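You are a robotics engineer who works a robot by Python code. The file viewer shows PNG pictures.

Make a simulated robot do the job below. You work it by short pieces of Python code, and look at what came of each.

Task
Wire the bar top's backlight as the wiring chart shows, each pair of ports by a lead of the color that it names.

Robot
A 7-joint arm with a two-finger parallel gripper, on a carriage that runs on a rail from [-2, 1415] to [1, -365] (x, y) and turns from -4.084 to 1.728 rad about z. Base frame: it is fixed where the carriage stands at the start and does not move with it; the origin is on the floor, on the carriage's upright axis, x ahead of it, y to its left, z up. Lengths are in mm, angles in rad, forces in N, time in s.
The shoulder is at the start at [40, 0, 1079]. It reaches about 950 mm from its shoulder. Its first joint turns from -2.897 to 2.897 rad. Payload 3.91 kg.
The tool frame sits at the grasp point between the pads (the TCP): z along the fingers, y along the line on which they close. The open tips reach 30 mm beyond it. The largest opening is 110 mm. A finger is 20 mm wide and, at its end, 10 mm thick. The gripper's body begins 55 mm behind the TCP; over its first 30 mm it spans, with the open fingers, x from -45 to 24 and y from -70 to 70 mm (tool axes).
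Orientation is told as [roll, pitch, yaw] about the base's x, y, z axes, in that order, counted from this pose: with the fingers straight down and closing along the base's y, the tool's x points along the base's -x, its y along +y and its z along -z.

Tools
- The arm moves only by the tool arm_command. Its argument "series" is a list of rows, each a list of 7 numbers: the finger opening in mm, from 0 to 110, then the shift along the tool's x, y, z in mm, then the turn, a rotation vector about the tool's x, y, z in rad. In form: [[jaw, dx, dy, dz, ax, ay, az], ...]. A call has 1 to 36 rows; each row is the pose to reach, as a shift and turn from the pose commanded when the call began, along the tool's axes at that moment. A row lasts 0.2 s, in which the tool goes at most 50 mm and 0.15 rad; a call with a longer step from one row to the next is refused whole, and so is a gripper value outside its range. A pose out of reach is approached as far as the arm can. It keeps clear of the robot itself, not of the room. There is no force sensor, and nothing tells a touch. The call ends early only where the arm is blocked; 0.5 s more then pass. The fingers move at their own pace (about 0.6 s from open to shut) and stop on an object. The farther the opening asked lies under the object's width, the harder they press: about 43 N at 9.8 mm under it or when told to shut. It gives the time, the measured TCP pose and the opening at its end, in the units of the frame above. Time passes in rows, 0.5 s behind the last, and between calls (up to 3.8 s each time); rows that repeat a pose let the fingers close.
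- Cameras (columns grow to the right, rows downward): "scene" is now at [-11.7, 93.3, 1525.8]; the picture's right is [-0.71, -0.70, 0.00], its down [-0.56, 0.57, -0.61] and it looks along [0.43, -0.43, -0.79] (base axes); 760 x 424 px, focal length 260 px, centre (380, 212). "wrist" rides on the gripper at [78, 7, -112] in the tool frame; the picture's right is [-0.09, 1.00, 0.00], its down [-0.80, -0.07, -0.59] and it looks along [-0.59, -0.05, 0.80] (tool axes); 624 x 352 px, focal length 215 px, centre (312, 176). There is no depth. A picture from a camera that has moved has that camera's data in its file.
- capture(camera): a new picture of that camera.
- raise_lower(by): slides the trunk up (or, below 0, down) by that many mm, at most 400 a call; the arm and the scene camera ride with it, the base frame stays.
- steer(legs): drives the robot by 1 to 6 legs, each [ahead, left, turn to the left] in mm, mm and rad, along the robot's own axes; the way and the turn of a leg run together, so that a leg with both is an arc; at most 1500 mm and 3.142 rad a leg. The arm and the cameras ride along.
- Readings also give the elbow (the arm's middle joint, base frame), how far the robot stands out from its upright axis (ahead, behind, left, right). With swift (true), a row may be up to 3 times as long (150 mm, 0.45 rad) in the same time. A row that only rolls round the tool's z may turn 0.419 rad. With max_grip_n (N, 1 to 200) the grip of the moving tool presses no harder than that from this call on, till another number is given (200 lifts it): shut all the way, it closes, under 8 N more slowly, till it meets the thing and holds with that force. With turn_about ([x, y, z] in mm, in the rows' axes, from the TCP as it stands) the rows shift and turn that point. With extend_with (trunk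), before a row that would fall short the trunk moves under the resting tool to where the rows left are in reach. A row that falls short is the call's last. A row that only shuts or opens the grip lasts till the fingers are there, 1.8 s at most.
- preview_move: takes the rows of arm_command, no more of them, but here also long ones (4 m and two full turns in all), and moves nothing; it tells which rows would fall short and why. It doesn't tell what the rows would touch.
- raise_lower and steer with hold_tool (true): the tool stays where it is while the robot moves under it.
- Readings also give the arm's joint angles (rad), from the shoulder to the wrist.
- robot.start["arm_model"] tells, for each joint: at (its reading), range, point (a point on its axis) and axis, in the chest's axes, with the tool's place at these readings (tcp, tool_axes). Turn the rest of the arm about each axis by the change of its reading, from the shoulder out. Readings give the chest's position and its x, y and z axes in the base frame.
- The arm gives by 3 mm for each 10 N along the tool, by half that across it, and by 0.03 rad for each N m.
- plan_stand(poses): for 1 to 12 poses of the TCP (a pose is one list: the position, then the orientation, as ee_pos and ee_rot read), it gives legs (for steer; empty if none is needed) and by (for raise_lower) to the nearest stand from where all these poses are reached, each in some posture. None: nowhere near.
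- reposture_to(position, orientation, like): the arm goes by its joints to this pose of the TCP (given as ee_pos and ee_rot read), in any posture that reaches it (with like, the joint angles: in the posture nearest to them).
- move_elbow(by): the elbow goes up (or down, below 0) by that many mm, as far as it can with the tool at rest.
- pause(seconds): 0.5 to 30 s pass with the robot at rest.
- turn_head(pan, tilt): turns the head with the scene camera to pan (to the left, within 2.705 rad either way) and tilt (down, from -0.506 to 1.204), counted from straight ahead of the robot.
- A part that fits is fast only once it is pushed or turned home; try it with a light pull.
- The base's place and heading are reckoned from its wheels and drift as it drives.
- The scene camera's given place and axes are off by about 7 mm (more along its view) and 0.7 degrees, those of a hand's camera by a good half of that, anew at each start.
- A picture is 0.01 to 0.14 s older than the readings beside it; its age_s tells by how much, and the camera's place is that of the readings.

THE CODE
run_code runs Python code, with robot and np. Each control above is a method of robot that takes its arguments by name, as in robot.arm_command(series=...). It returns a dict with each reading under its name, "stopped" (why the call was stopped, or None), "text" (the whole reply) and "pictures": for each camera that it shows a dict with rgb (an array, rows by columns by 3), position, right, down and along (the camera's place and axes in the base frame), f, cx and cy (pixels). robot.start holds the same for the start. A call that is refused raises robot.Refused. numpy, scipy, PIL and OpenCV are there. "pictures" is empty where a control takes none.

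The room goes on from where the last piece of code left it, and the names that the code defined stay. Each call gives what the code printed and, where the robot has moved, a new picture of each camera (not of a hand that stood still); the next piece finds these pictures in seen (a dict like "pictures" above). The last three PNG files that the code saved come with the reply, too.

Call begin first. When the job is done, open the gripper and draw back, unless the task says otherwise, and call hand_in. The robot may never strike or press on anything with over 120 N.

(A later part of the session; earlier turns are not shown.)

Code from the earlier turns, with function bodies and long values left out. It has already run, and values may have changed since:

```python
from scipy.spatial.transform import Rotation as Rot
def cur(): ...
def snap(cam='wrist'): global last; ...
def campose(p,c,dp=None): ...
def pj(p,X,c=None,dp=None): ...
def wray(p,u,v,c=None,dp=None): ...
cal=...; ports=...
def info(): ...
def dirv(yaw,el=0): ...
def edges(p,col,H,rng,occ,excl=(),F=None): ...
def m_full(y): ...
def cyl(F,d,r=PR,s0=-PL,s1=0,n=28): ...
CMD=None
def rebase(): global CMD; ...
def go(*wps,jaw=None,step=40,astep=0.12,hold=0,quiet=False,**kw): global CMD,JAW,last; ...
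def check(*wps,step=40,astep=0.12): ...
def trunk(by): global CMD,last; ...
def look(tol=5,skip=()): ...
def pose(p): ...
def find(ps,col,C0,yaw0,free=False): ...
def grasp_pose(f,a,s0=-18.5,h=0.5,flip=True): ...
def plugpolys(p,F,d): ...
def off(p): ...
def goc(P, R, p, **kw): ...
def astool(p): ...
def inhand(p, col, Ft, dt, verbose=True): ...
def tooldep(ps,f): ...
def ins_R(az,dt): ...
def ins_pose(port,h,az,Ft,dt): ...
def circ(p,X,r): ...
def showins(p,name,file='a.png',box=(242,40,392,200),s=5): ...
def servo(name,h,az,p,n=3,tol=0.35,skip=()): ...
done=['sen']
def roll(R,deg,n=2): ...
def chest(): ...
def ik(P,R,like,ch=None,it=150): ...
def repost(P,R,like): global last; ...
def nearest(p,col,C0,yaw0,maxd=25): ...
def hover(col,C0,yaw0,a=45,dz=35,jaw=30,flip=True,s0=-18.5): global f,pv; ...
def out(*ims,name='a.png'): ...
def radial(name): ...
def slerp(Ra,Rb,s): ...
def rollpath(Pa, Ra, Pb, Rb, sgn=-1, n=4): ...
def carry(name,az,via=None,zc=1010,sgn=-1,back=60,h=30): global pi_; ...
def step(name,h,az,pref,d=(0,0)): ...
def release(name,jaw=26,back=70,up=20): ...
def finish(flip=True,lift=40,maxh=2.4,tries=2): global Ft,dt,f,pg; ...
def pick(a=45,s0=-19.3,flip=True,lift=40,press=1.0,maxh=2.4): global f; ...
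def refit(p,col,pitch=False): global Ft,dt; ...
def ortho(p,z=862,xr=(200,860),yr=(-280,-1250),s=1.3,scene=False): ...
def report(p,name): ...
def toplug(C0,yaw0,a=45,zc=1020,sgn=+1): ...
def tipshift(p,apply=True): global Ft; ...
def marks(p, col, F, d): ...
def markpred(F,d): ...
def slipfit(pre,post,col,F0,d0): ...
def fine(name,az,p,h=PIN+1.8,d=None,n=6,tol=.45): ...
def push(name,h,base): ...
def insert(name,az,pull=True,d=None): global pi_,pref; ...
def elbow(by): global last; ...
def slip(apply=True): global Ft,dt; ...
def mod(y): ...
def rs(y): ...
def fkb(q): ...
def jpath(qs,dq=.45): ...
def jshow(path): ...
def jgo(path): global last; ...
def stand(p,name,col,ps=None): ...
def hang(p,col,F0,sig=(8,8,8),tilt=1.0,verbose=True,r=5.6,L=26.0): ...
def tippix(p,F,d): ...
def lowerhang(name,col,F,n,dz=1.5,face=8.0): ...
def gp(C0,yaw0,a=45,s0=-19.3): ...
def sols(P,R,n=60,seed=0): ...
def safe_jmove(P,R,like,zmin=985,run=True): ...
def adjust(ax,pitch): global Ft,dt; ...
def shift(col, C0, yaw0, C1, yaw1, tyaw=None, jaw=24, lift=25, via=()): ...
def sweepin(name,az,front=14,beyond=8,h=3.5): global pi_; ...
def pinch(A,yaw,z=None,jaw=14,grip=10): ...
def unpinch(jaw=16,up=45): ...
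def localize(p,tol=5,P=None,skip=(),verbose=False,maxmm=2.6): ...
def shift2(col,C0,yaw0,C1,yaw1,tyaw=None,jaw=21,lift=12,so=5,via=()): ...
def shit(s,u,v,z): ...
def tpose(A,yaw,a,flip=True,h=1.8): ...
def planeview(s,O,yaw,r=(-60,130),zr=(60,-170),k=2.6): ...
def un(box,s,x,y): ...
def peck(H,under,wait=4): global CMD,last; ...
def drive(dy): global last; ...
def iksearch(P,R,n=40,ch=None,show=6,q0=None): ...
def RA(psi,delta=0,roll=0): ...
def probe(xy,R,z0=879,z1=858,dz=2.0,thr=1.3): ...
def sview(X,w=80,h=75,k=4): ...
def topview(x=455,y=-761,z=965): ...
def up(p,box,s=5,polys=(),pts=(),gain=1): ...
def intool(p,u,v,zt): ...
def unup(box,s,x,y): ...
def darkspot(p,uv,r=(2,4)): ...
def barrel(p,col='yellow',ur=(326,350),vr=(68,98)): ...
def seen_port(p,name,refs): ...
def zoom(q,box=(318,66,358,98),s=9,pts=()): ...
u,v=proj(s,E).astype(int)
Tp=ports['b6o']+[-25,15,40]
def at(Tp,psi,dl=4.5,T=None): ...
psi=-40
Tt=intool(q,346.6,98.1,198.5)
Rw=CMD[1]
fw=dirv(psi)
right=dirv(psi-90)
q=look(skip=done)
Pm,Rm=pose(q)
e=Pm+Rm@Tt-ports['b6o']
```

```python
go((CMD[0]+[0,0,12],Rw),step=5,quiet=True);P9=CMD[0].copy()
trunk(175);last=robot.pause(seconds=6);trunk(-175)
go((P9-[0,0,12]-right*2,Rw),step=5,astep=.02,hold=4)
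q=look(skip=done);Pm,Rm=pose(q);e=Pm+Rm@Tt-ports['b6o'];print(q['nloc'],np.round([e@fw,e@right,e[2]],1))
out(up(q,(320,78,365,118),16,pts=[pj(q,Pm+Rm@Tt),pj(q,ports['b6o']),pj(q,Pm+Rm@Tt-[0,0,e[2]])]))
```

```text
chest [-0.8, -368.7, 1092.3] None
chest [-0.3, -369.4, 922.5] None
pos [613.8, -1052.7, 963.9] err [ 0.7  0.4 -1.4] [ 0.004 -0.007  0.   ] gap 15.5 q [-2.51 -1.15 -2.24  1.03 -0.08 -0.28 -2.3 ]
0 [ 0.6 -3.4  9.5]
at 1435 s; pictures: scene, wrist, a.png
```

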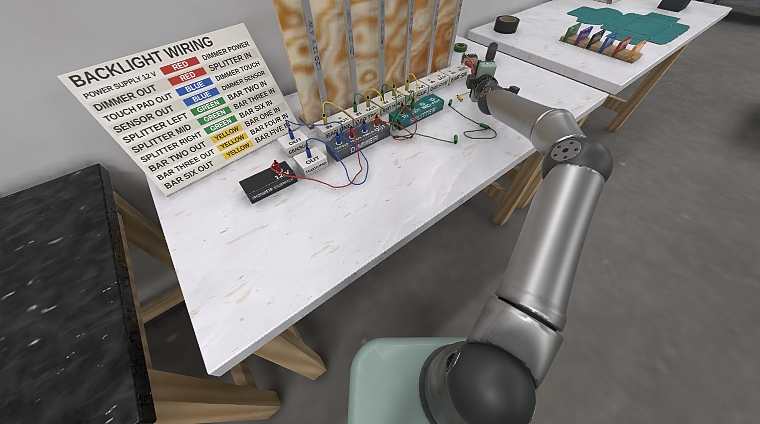

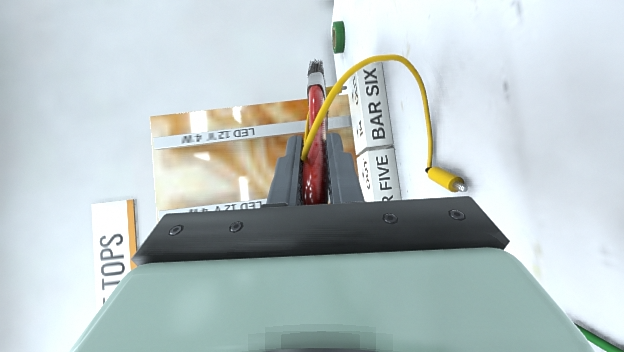

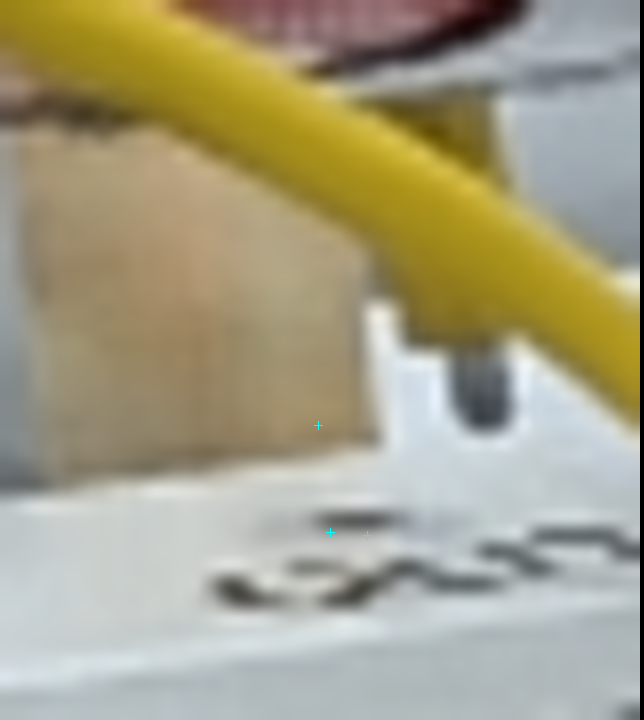

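```python
SH=np.array([-0.85,0.45])
def port_seen(p,name):
    o,d=wray(p,*(pj(p,ports[name])+(SH if not p['nloc'] else 0)));return o+d*np.linalg.norm(ports[name]-o)
def rel(q,name):
    Pm,Rm=pose(q);e=Pm+Rm@Tt-port_seen(q,name);return e,np.round([e@fw,e@right,e[2]],1)
def shot(q,name,s=12,w=14):
    u,v=pj(q,ports[name]).astype(int);return up(q,(u-28,v-w,u+8,v+w),s)
Tt=intool(q,347.0,87.8,199);print(Tt);ims=[]
for h in (6,4):
    e,t=rel(q,'b6o');go((CMD[0]-e+[0,0,h],Rw),step=4,hold=4,quiet=True);q=look(skip=list(ports));print(rel(q,'b6o')[1]);ims.append(shot(q,'b6o',16))
out(*ims)
```

```text
[ -4.81710857  45.30247875 199.        ]
[1.6 1.7 5.8]
[-1.7  0.   4.4]
at 1440 s; pictures: scene, wrist, a.png
```

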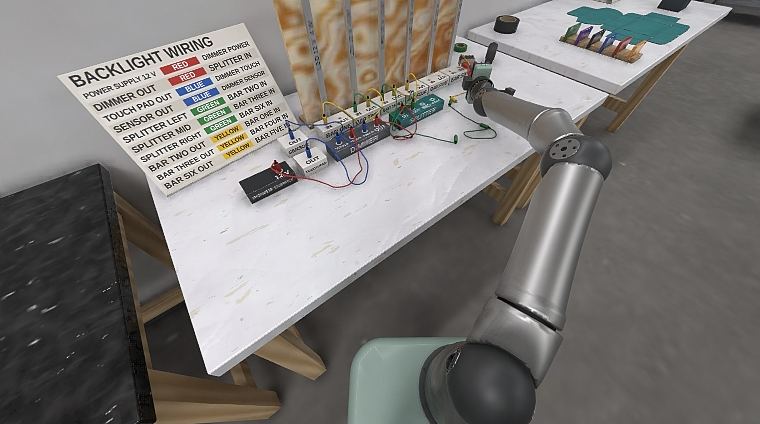

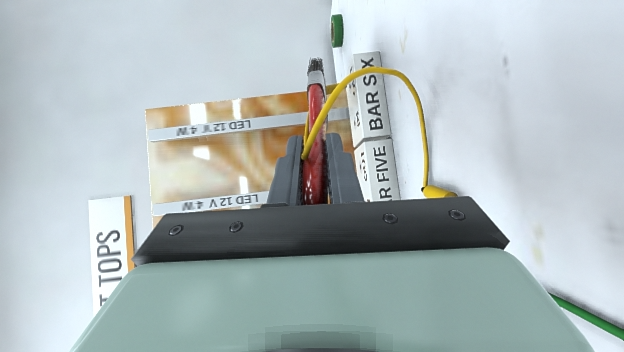

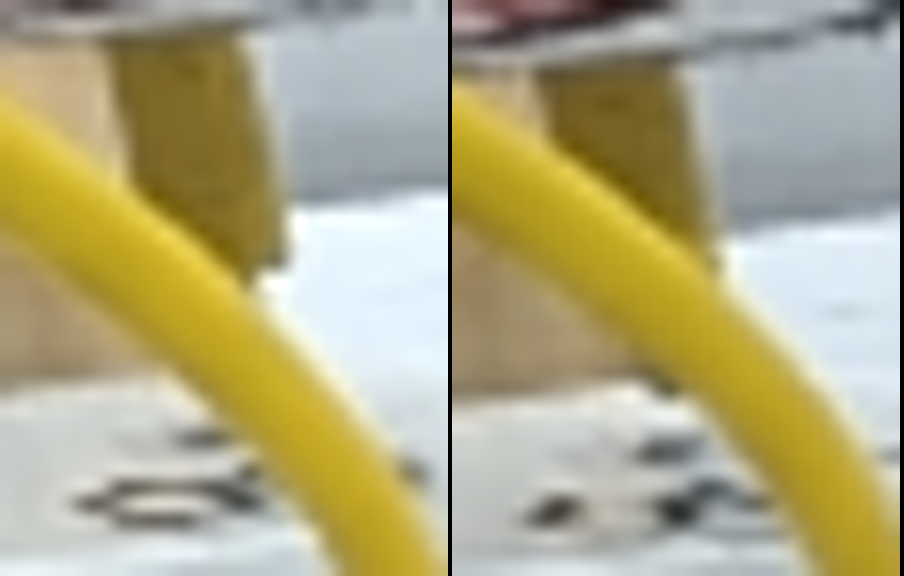

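```python
ims=[]
for d in ([1,0,-2.5],[0,0,-2.2],[0,0,-1.2]):
    go((CMD[0]+fw*d[0]+right*d[1]+[0,0,d[2]],Rw),step=3,hold=3,quiet=True);q=look(skip=list(ports));print(rel(q,'b6o')[1],last['finger_gap']);ims.append(shot(q,'b6o',14))
out(*ims)
```

```text
[ 0.1 -0.9  0.1] 15.0
[ 0.4 -1.1 -0.1] 15.0
[-0.2 -0.8 -2.7] 15.0
at 1445 s; pictures: scene, wrist, a.png
```

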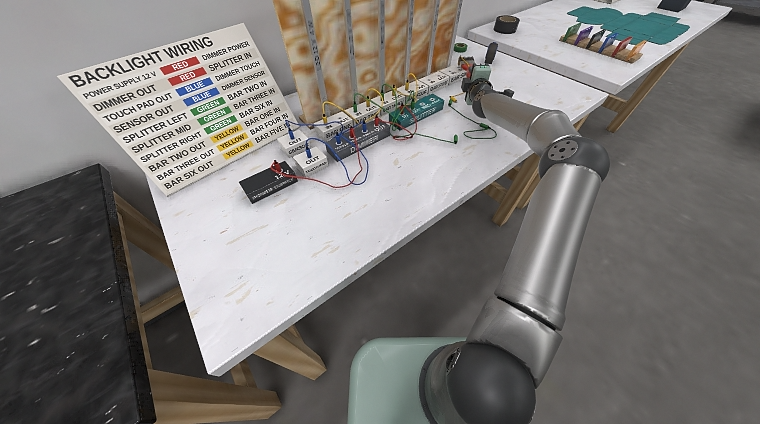

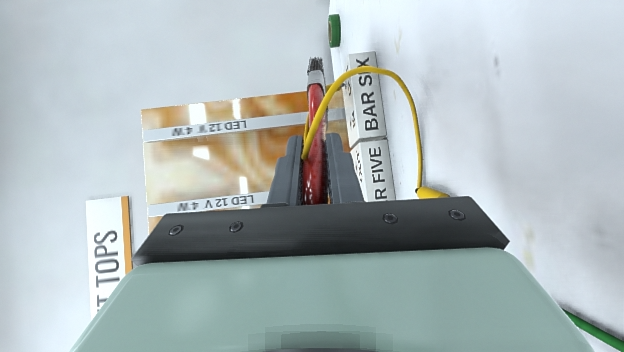

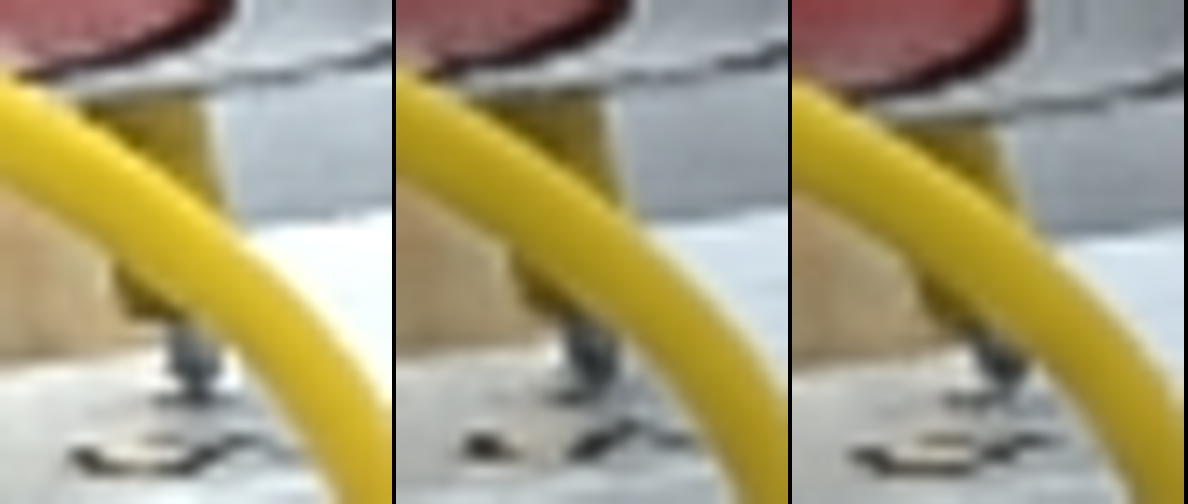

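```python
def step(f=0,r=0,z=0,name='b6o',s=10,hold=3):
    global q
    go((CMD[0]+fw*f+right*r+[0,0,z],CMD[1]),step=3,hold=hold,quiet=True);q=look(skip=list(ports));print((f,r,z),rel(q,name)[1],last['finger_gap']);return shot(q,name,s,12)
ims=[step(0,0,6),step(-9,-.5,0),step(0,0,-3.7),step(3,0,0),step(3,0,0),step(3,0,0)];out(*ims)
```

```text
(0, 0, 6) [ 0.9 -1.1  4.4] 15.0
(-9, -0.5, 0) [-9.4 -1.8  4.1] 14.8
(0, 0, -3.7) [-8.4 -1.6  1.8] 14.8
(3, 0, 0) [-6.1 -0.8  0.7] 14.8
(3, 0, 0) [-2.7 -1.9 -0.1] 14.8
(3, 0, 0) [-0.5 -0.8  0.3] 14.7
at 1454 s; pictures: scene, wrist, a.png
```

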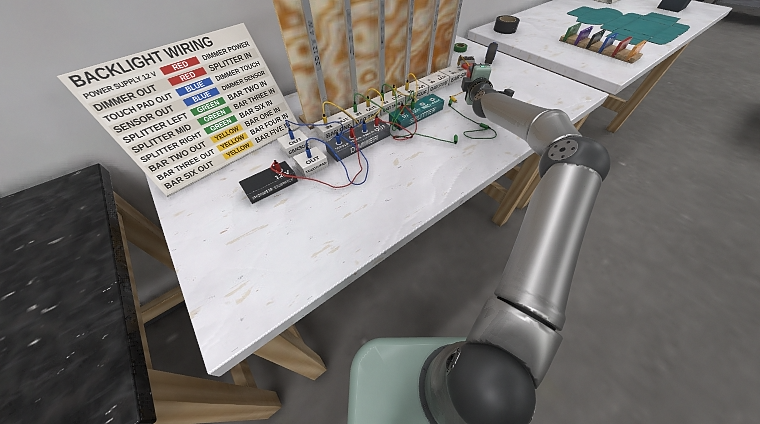

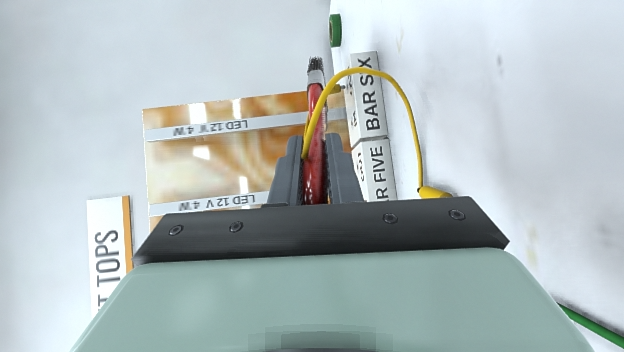

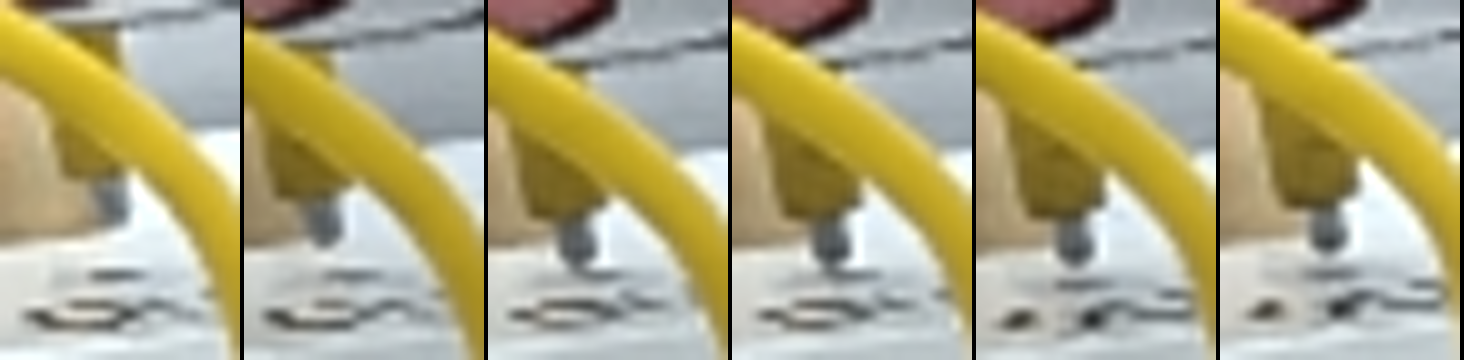

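```python
ims=[step(-10,0,0,hold=1),step(0,0.7,-3.3),step(2.5,0,0),step(2.5,0,0),step(2.5,0,-.3),step(2.5,0,-.3)];out(*ims)
```

```text
(-10, 0, 0) [-9.5 -0.8  0.8] 14.7
(0, 0.7, -3.3) [-9.2 -0.1 -2. ] 14.7
(2.5, 0, 0) [-6.5  0.1 -3.3] 14.7
(2.5, 0, 0) [-4.6 -0.6 -2.5] 14.7
(2.5, 0, -0.3) [-1.5  0.1 -2.1] 14.7
(2.5, 0, -0.3) [ 0.1  0.2 -2.9] 14.7
at 1460 s; pictures: scene, wrist, a.png
```

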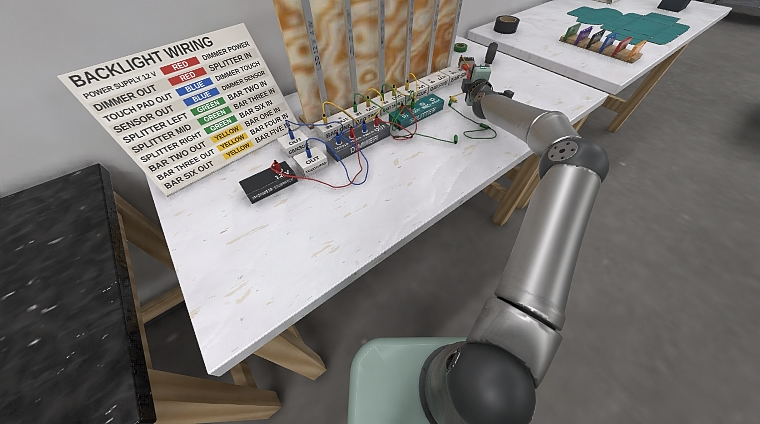

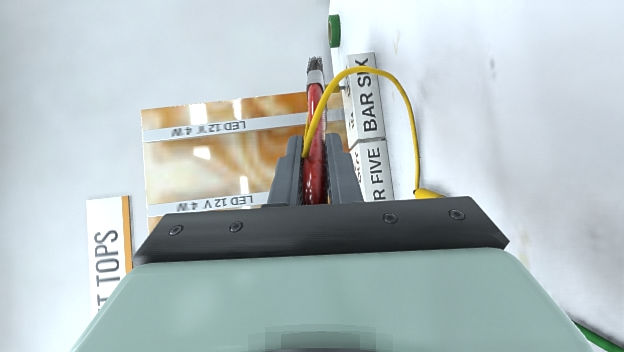

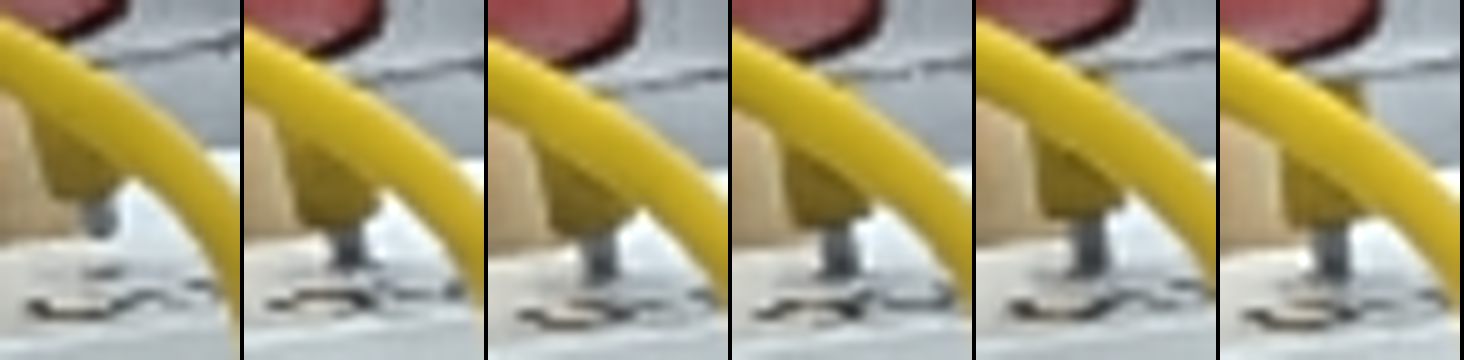

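```python
ims=[step(2.5,-.3,-.6,s=12),step(2,-.3,-.8,s=12),step(2,0,-1,s=12),step(1.5,0,-1.2,s=12)];out(*ims);print(cur()[0]-CMD[0])
```

```text
(2.5, -0.3, -0.6) [ 1.8 -1.2 -2.6] 14.7
(2, -0.3, -0.8) [ 4.1 -1.1 -3.7] 14.6
(2, 0, -1) [ 6.2 -1.4 -5.9] 14.6
(1.5, 0, -1.2) [ 8.3 -0.3 -5.4] 14.6
[-0.37947328 -2.0073396  -0.52956855]
at 1464 s; pictures: scene, wrist, a.png
```

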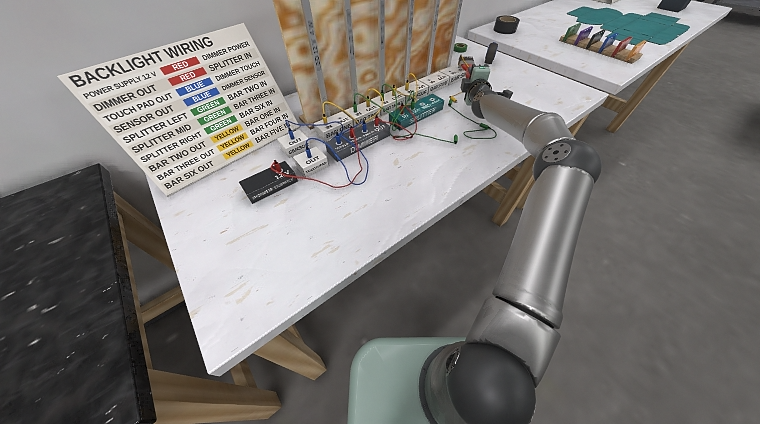

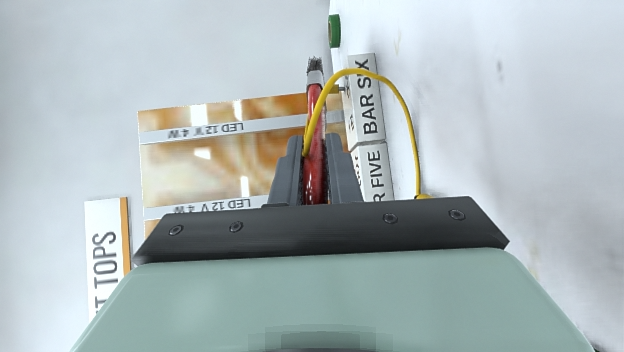

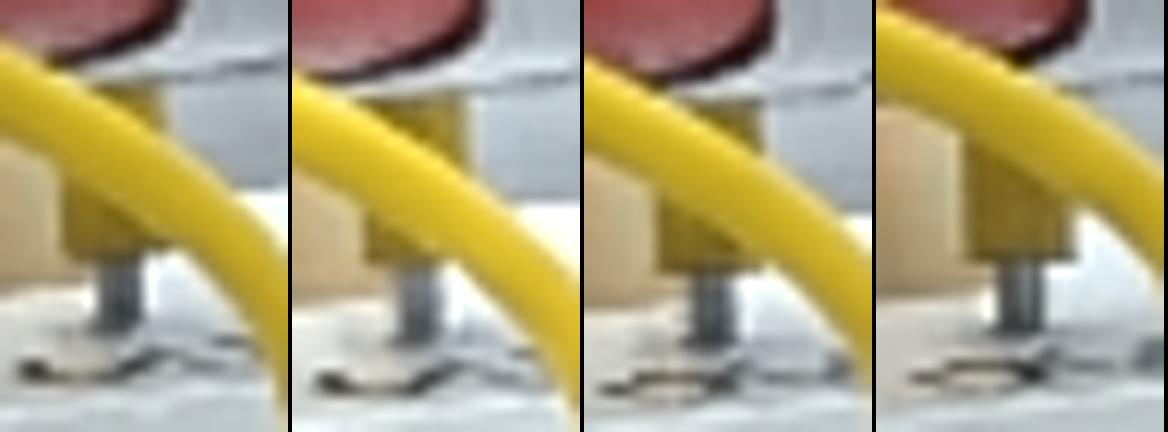

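```python
ims=[step(.7,0,-2,s=12),step(.7,0,-2,s=12),step(.5,0,-2,s=12),step(.5,0,-2,s=12)];out(*ims);print(cur()[0]-CMD[0],Rot.from_matrix(cur()[1]@CMD[1].T).as_rotvec()@right)
```

```text
(0.7, 0, -2) [ 8.6 -0.8 -4.9] 14.5
(0.7, 0, -2) [10.3 -0.9 -8.6] 14.5
(0.5, 0, -2) [ 9.4 -0.4 -9.2] 14.1
(0.5, 0, -2) [ 11.4  -0.7 -14.1] 14.0
[ 0.78202005 -1.46464934 -0.52956855] 0.0077388049527782905
at 1468 s; pictures: scene, wrist, a.png
```

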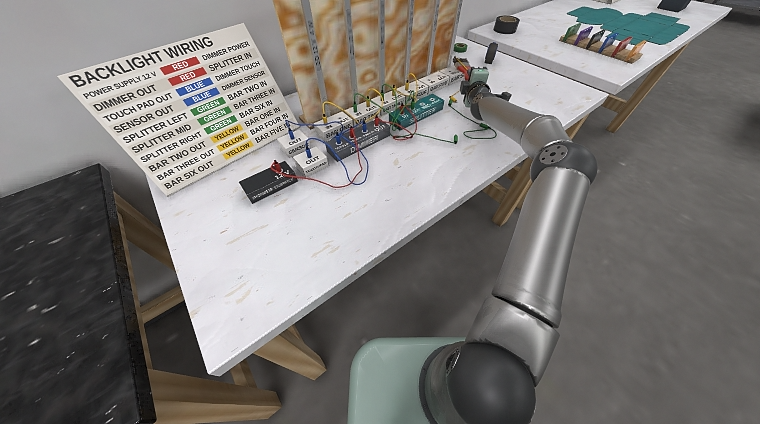

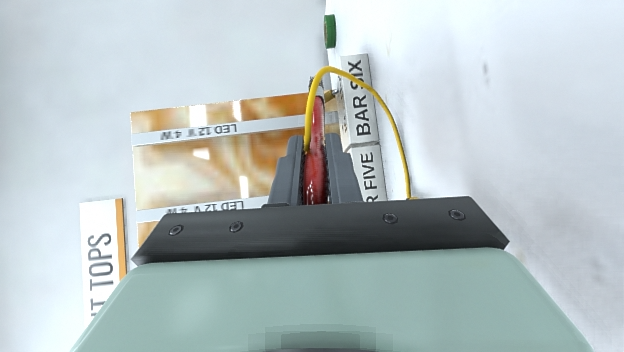

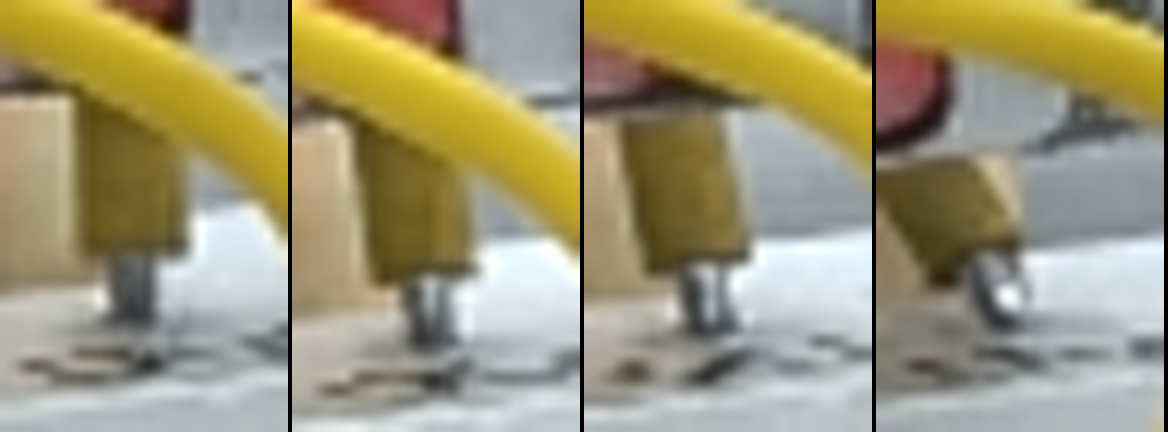

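```python
go((CMD[0]+[0,0,20]-fw*10,Rw),(CMD[0]+[0,0,50]-fw*25,Rw),step=4,hold=4,quiet=True);q=snap();print(last['finger_gap'])
out(up(q,(285,50,365,210),6),sview(CMD[0]+Rw[:,2]*110,30,30,8))
```

```text
14.0
at 1471 s; pictures: scene, wrist, a.png
```

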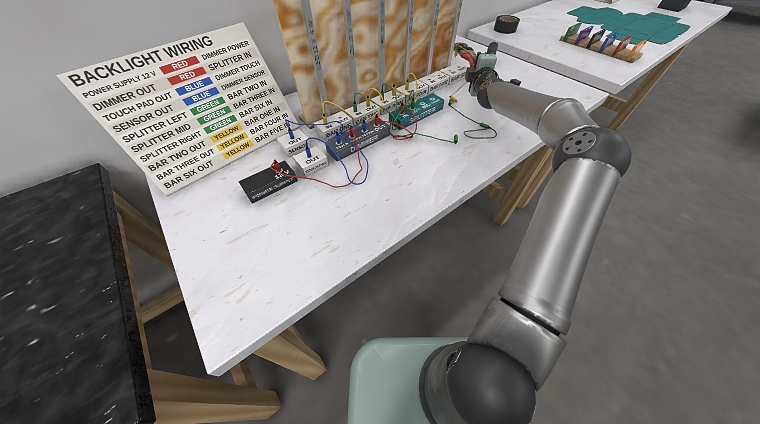

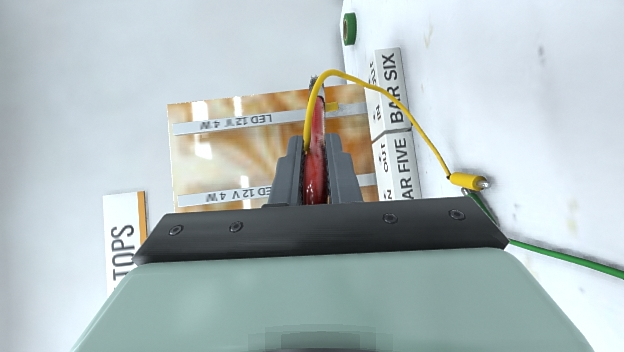

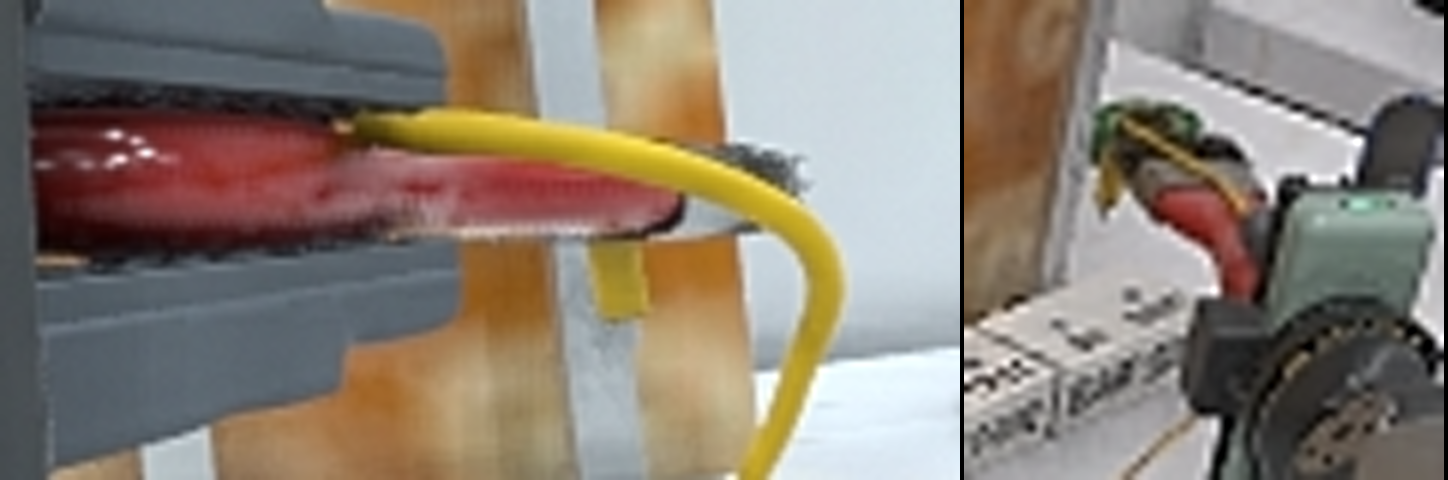

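```python
Tt=intool(q,338+6.6,106.3-.6,199);print(Tt)
e,t=rel(q,'b6o');go((CMD[0]-e+[0,0,14]-fw*8,Rw),step=5,hold=4,quiet=True);q=look(skip=list(ports));print(rel(q,'b6o')[1]);Pm,Rm=pose(q)
u,v=pj(q,ports['b6o']).astype(int);out(up(q,(u-40,v-20,u+8,v+20),14,pts=[pj(q,Pm+Rm@Tt)]))
```

```text
[-29.3260153   42.19670185 199.        ]
Traceback (most recent call last):
  File "code193", line 2, in <module>
    e,t=rel(q,'b6o');go((CMD[0]-e+[0,0,14]-fw*8,Rw),step=5,hold=4,quiet=True);q=look(skip=list(ports));print(rel(q,'b6o')[1]);Pm,Rm=pose(q)
        ~~~^^^^^^^^^
  File "code186", line 5, in rel
    Pm,Rm=pose(q);e=Pm+Rm@Tt-port_seen(q,name);return e,np.round([e@fw,e@right,e[2]],1)
                             ~~~~~~~~~^^^^^^^^
  File "code186", line 3, in port_seen
    o,d=wray(p,*(pj(p,ports[name])+(SH if not p['nloc'] else 0)));return o+d*np.linalg.norm(ports[name]-o)
                                              ~^^^^^^^^
KeyError: 'nloc'
at 1471 s; pictures: none, as the robot has not moved
```

```python
q=look(skip=list(ports))
e,t=rel(q,'b6o');go((CMD[0]-e+[0,0,14]-fw*8,Rw),step=5,hold=4,quiet=True);q=look(skip=list(ports));print(rel(q,'b6o')[1],last['joint angles']);Pm,Rm=pose(q)
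u,v=pj(q,ports['b6o']).astype(int);print(u,v);out(up(q,(u-40,v-20,u+8,v+20),14,pts=[pj(q,Pm+Rm@Tt)]))
```

```text
[-7.7  1.5 13. ] [-2.457, -1.154, -2.183, 1.066, -0.082, -0.274, -2.339]
353 103
at 1474 s; pictures: scene, wrist, a.png
```

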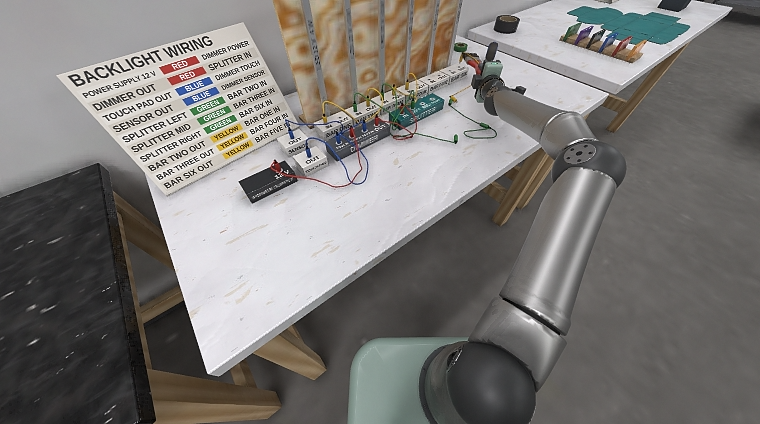

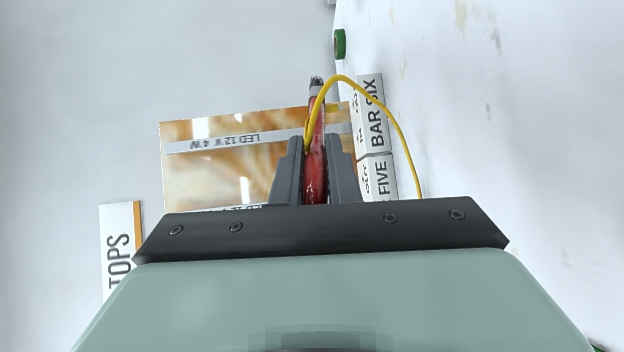

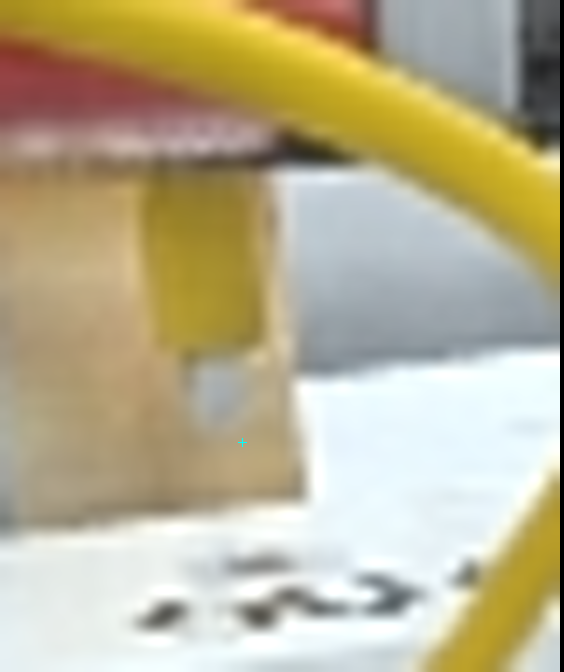

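```python
Tt=intool(q,343.9,107.6,195);print(Tt);t=rel(q,'b6o')[1];print(t)
ims=[step(-6-t[0],-t[1],4-t[2],s=11)];t=rel(q,'b6o')[1]
ims+=[step(0,-t[1],-t[2]-.6,s=11),step(3,0,0,s=11),step(3,0,-.4,s=11),step(2,0,-.4,s=11)];out(*ims)
```

```text
[-30.61095319  40.73532165 195.        ]
[-11.6   0.3  14.7]
(np.float64(5.6), np.float64(-0.3), np.float64(-10.7)) [-5.8 -0.2  3. ] 14.1
(0, np.float64(0.2), np.float64(-3.6)) [-5.5 -0.3  1.2] 14.1
(3, 0, 0) [-2.7 -0.6  0.5] 14.1
(3, 0, -0.4) [ 1.1 -0.1  0.4] 14.1
(2, 0, -0.4) [ 2.2 -1.7 -0.4] 14.1
at 1480 s; pictures: scene, wrist, a.png
```

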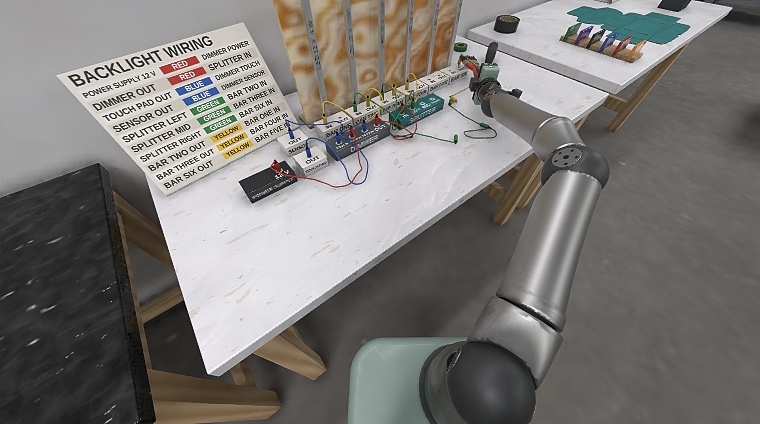

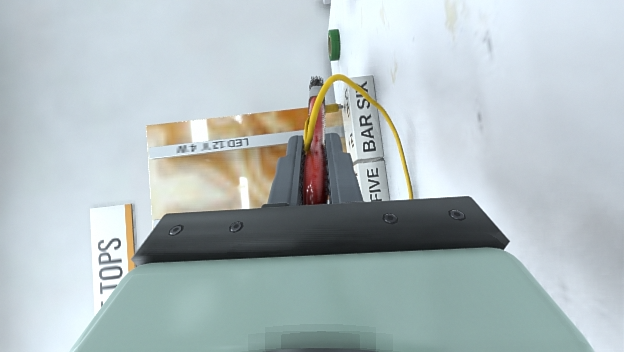

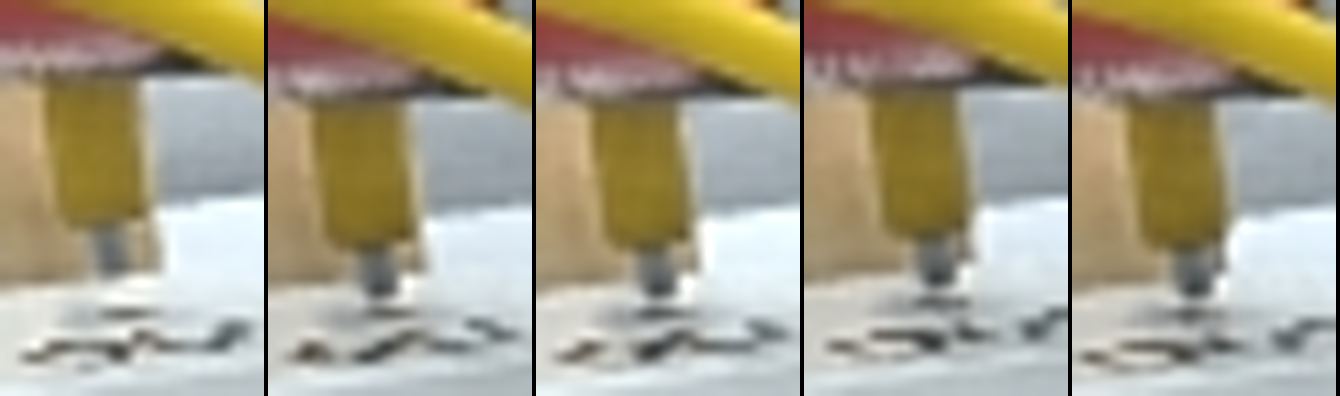

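```python
ims=[step(-8.5,1.2,0,s=11,hold=1),step(0,0,-2.3,s=11),step(2.5,0,0,s=11),step(2.5,0,-.2,s=11),step(2,0,-.3,s=11)];out(*ims)
```

```text
(-8.5, 1.2, 0) [-6.   0.2  1. ] 14.1
(0, 0, -2.3) [-6.7 -0.3 -0.9] 14.0
(2.5, 0, 0) [-4.1  0.2 -0.7] 14.0
(2.5, 0, -0.2) [-1.1  0.8 -0.5] 14.0
(2, 0, -0.3) [ 0.8  0.7 -0.9] 14.0
at 1484 s; pictures: scene, wrist, a.png
```

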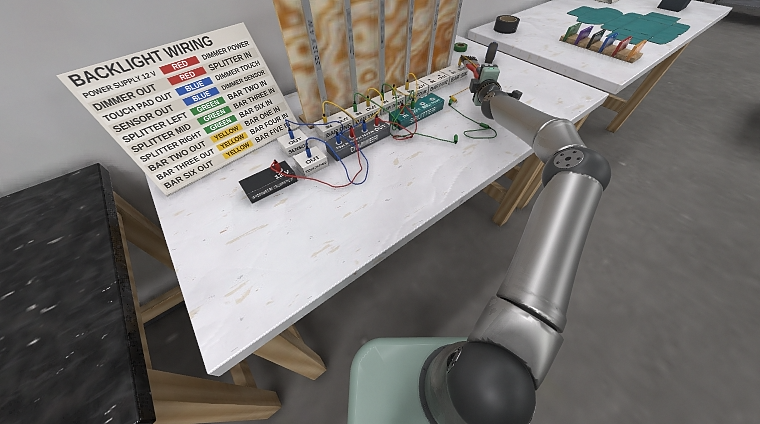

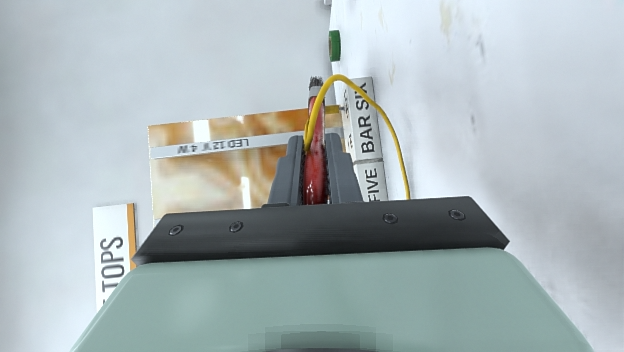

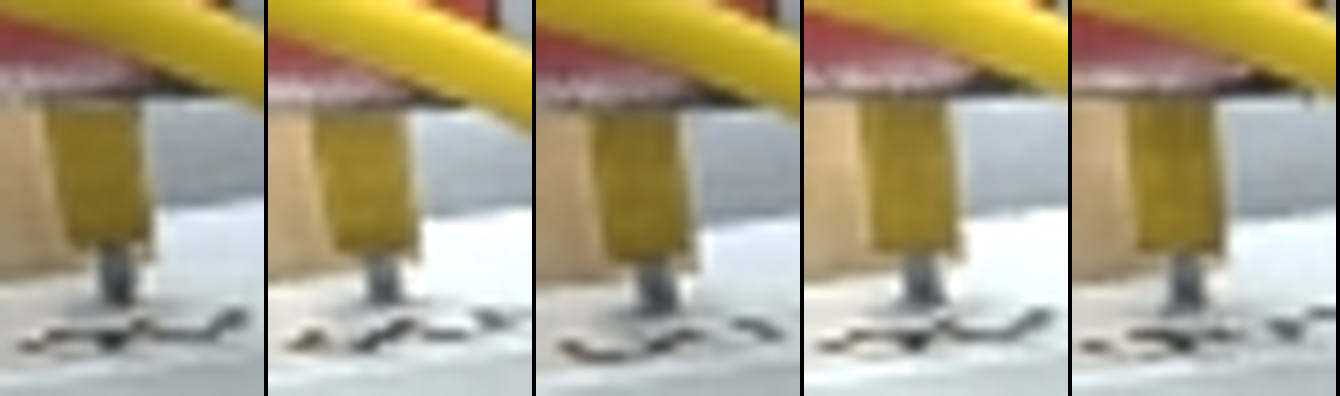

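```python
def shot(q,name,s=12,w=12):
    X=port_seen(q,name);u,v=pj(q,X).astype(int)
    L=[pj(q,X+np.array([[0,0,z] for z in zs])+sg*5.85*np.cross(X-campose(q,cal)[0],[0,0,1.])/np.linalg.norm((X-campose(q,cal)[0])[:2])) for zs in ([8,26],) for sg in (-1,1)]
    return up(q,(u-28,v-w,u+6,v+w),s,polys=L)
ims=[step(.5,0,-1.5,s=12),step(.5,0,-1.5,s=12),step(.3,0,-1.5,s=12)];out(*ims)
```

```text
(0.5, 0, -1.5) [ 1.9  1.2 -1. ] 14.0
(0.5, 0, -1.5) [ 3.1  0.9 -2.4] 14.0
(0.3, 0, -1.5) [ 2.9  1.3 -3.7] 14.0
at 1487 s; pictures: scene, wrist, a.png
```

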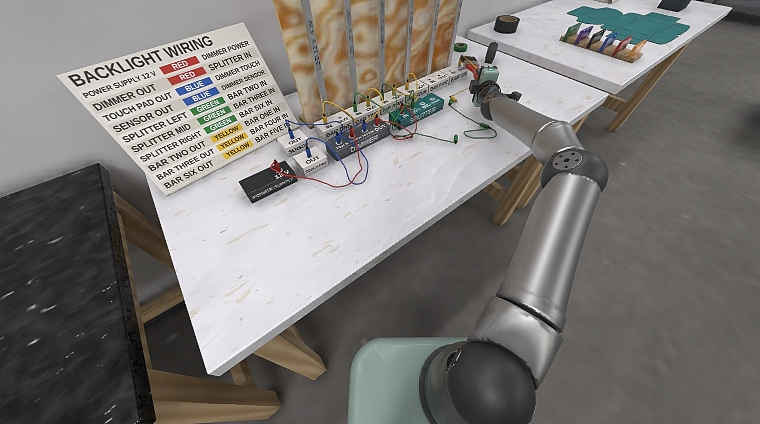

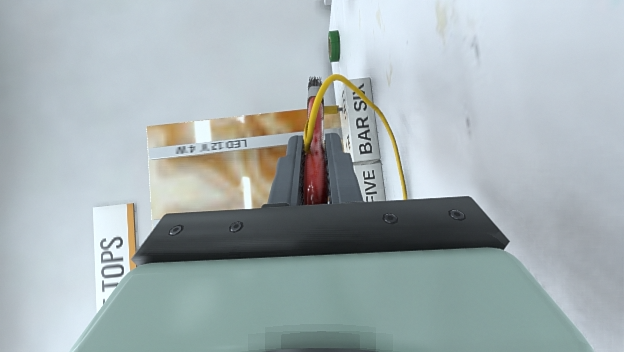

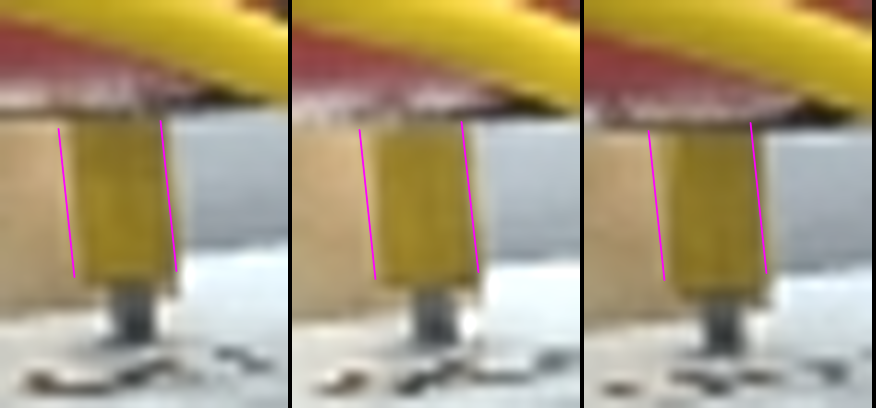

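```python
ims=[step(0,-1.2,-1.3,s=12),step(0,-.3,-1.8,s=12),step(0,0,-1.8,s=12)];out(*ims);print(cur()[0]-CMD[0],Rot.from_matrix(cur()[1]@CMD[1].T).as_rotvec()@right)
```

```text
(0, -1.2, -1.3) [ 4.5 -0.7 -3.5] 14.0
(0, -0.3, -1.8) [ 3.3 -1.6 -4.4] 14.1
(0, 0, -1.8) [ 3.8 -1.  -7. ] 14.1
[ 1.11066409 -1.50107093 -0.50390987] 0.024742015848805515
at 1490 s; pictures: scene, wrist, a.png
```

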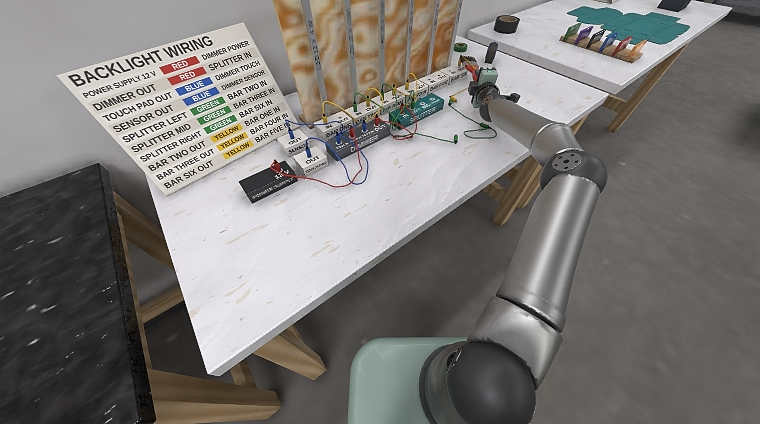

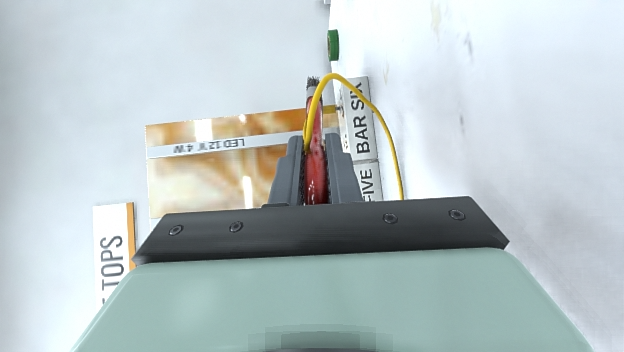

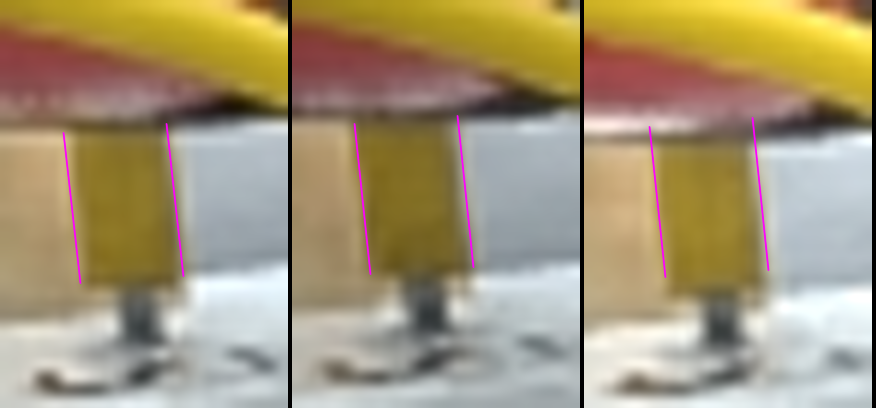

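```python
def pitch(d,f=0,r=0,z=0,name='b6o',s=12):
    global q
    go((CMD[0]+fw*f+right*r+[0,0,z],Rot.from_rotvec(-right*np.radians(d)).as_matrix()@CMD[1]),step=3,astep=.01,hold=3,quiet=True);q=look(skip=list(ports))
    print(d,rel(q,name)[1],'gap',last['finger_gap'],'bend',round(Rot.from_matrix(cur()[1]@CMD[1].T).as_rotvec()@right,3),'z',last['ee_pos'][2]);return shot(q,name,s,12)
print((Rot.from_rotvec(-right*.01).as_matrix()@CMD[1])[:,2]-CMD[1][:,2])
ims=[pitch(.5,0,.3),pitch(.5),pitch(.5),pitch(.5)];out(*ims)
```

```text
[-0.00063921  0.00053636 -0.00996508]
0.5 [ 3.  -2.  -8.2] gap 14.1 bend 0.022 z 940.7
0.5 [ 2.4 -1.5 -9.2] gap 14.2 bend 0.026 z 940.7
0.5 [ 1.6 -0.9 -9.7] gap 14.2 bend 0.03 z 941.8
0.5 [  2.5  -0.8 -10.4] gap 14.2 bend 0.038 z 941.7
at 1493 s; pictures: scene, wrist, a.png
```

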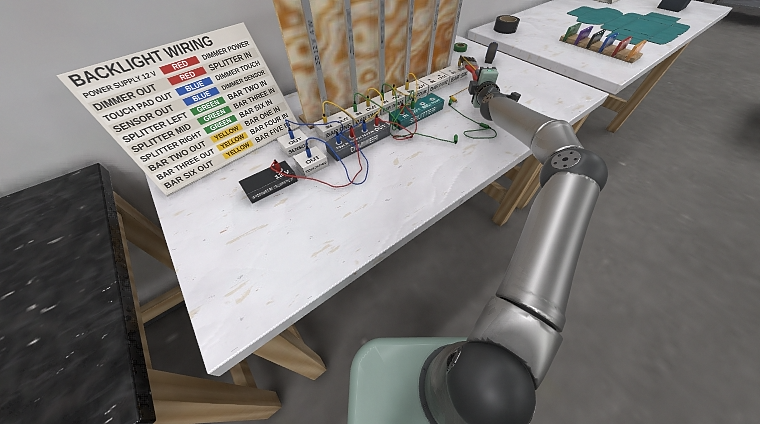

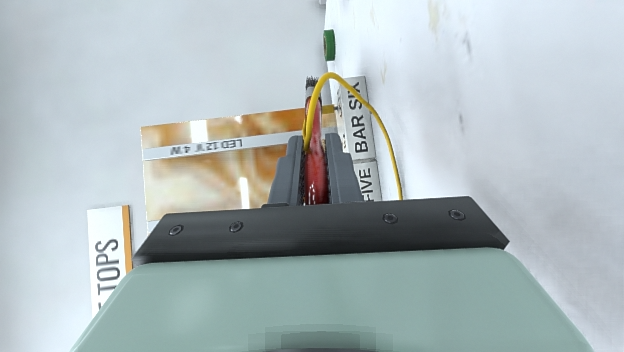

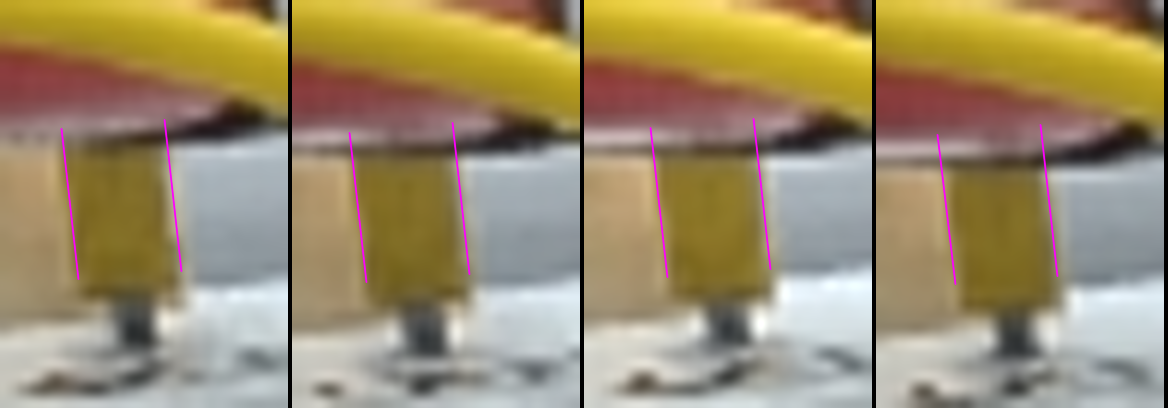

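```python
ims=[pitch(.7,.4),pitch(.7,.4),pitch(.7,.4),pitch(.7,.4)];out(*ims)
```

```text
0.7 [  1.3  -0.8 -12.1] gap 14.3 bend 0.035 z 942.8
0.7 [  0.5   0.6 -12. ] gap 14.3 bend 0.044 z 943.4
0.7 [  1.7   2.  -11.9] gap 14.3 bend 0.048 z 944.1
0.7 [  1.4  -1.4 -14.2] gap 14.7 bend 0.046 z 945.8
at 1498 s; pictures: scene, wrist, a.png
```

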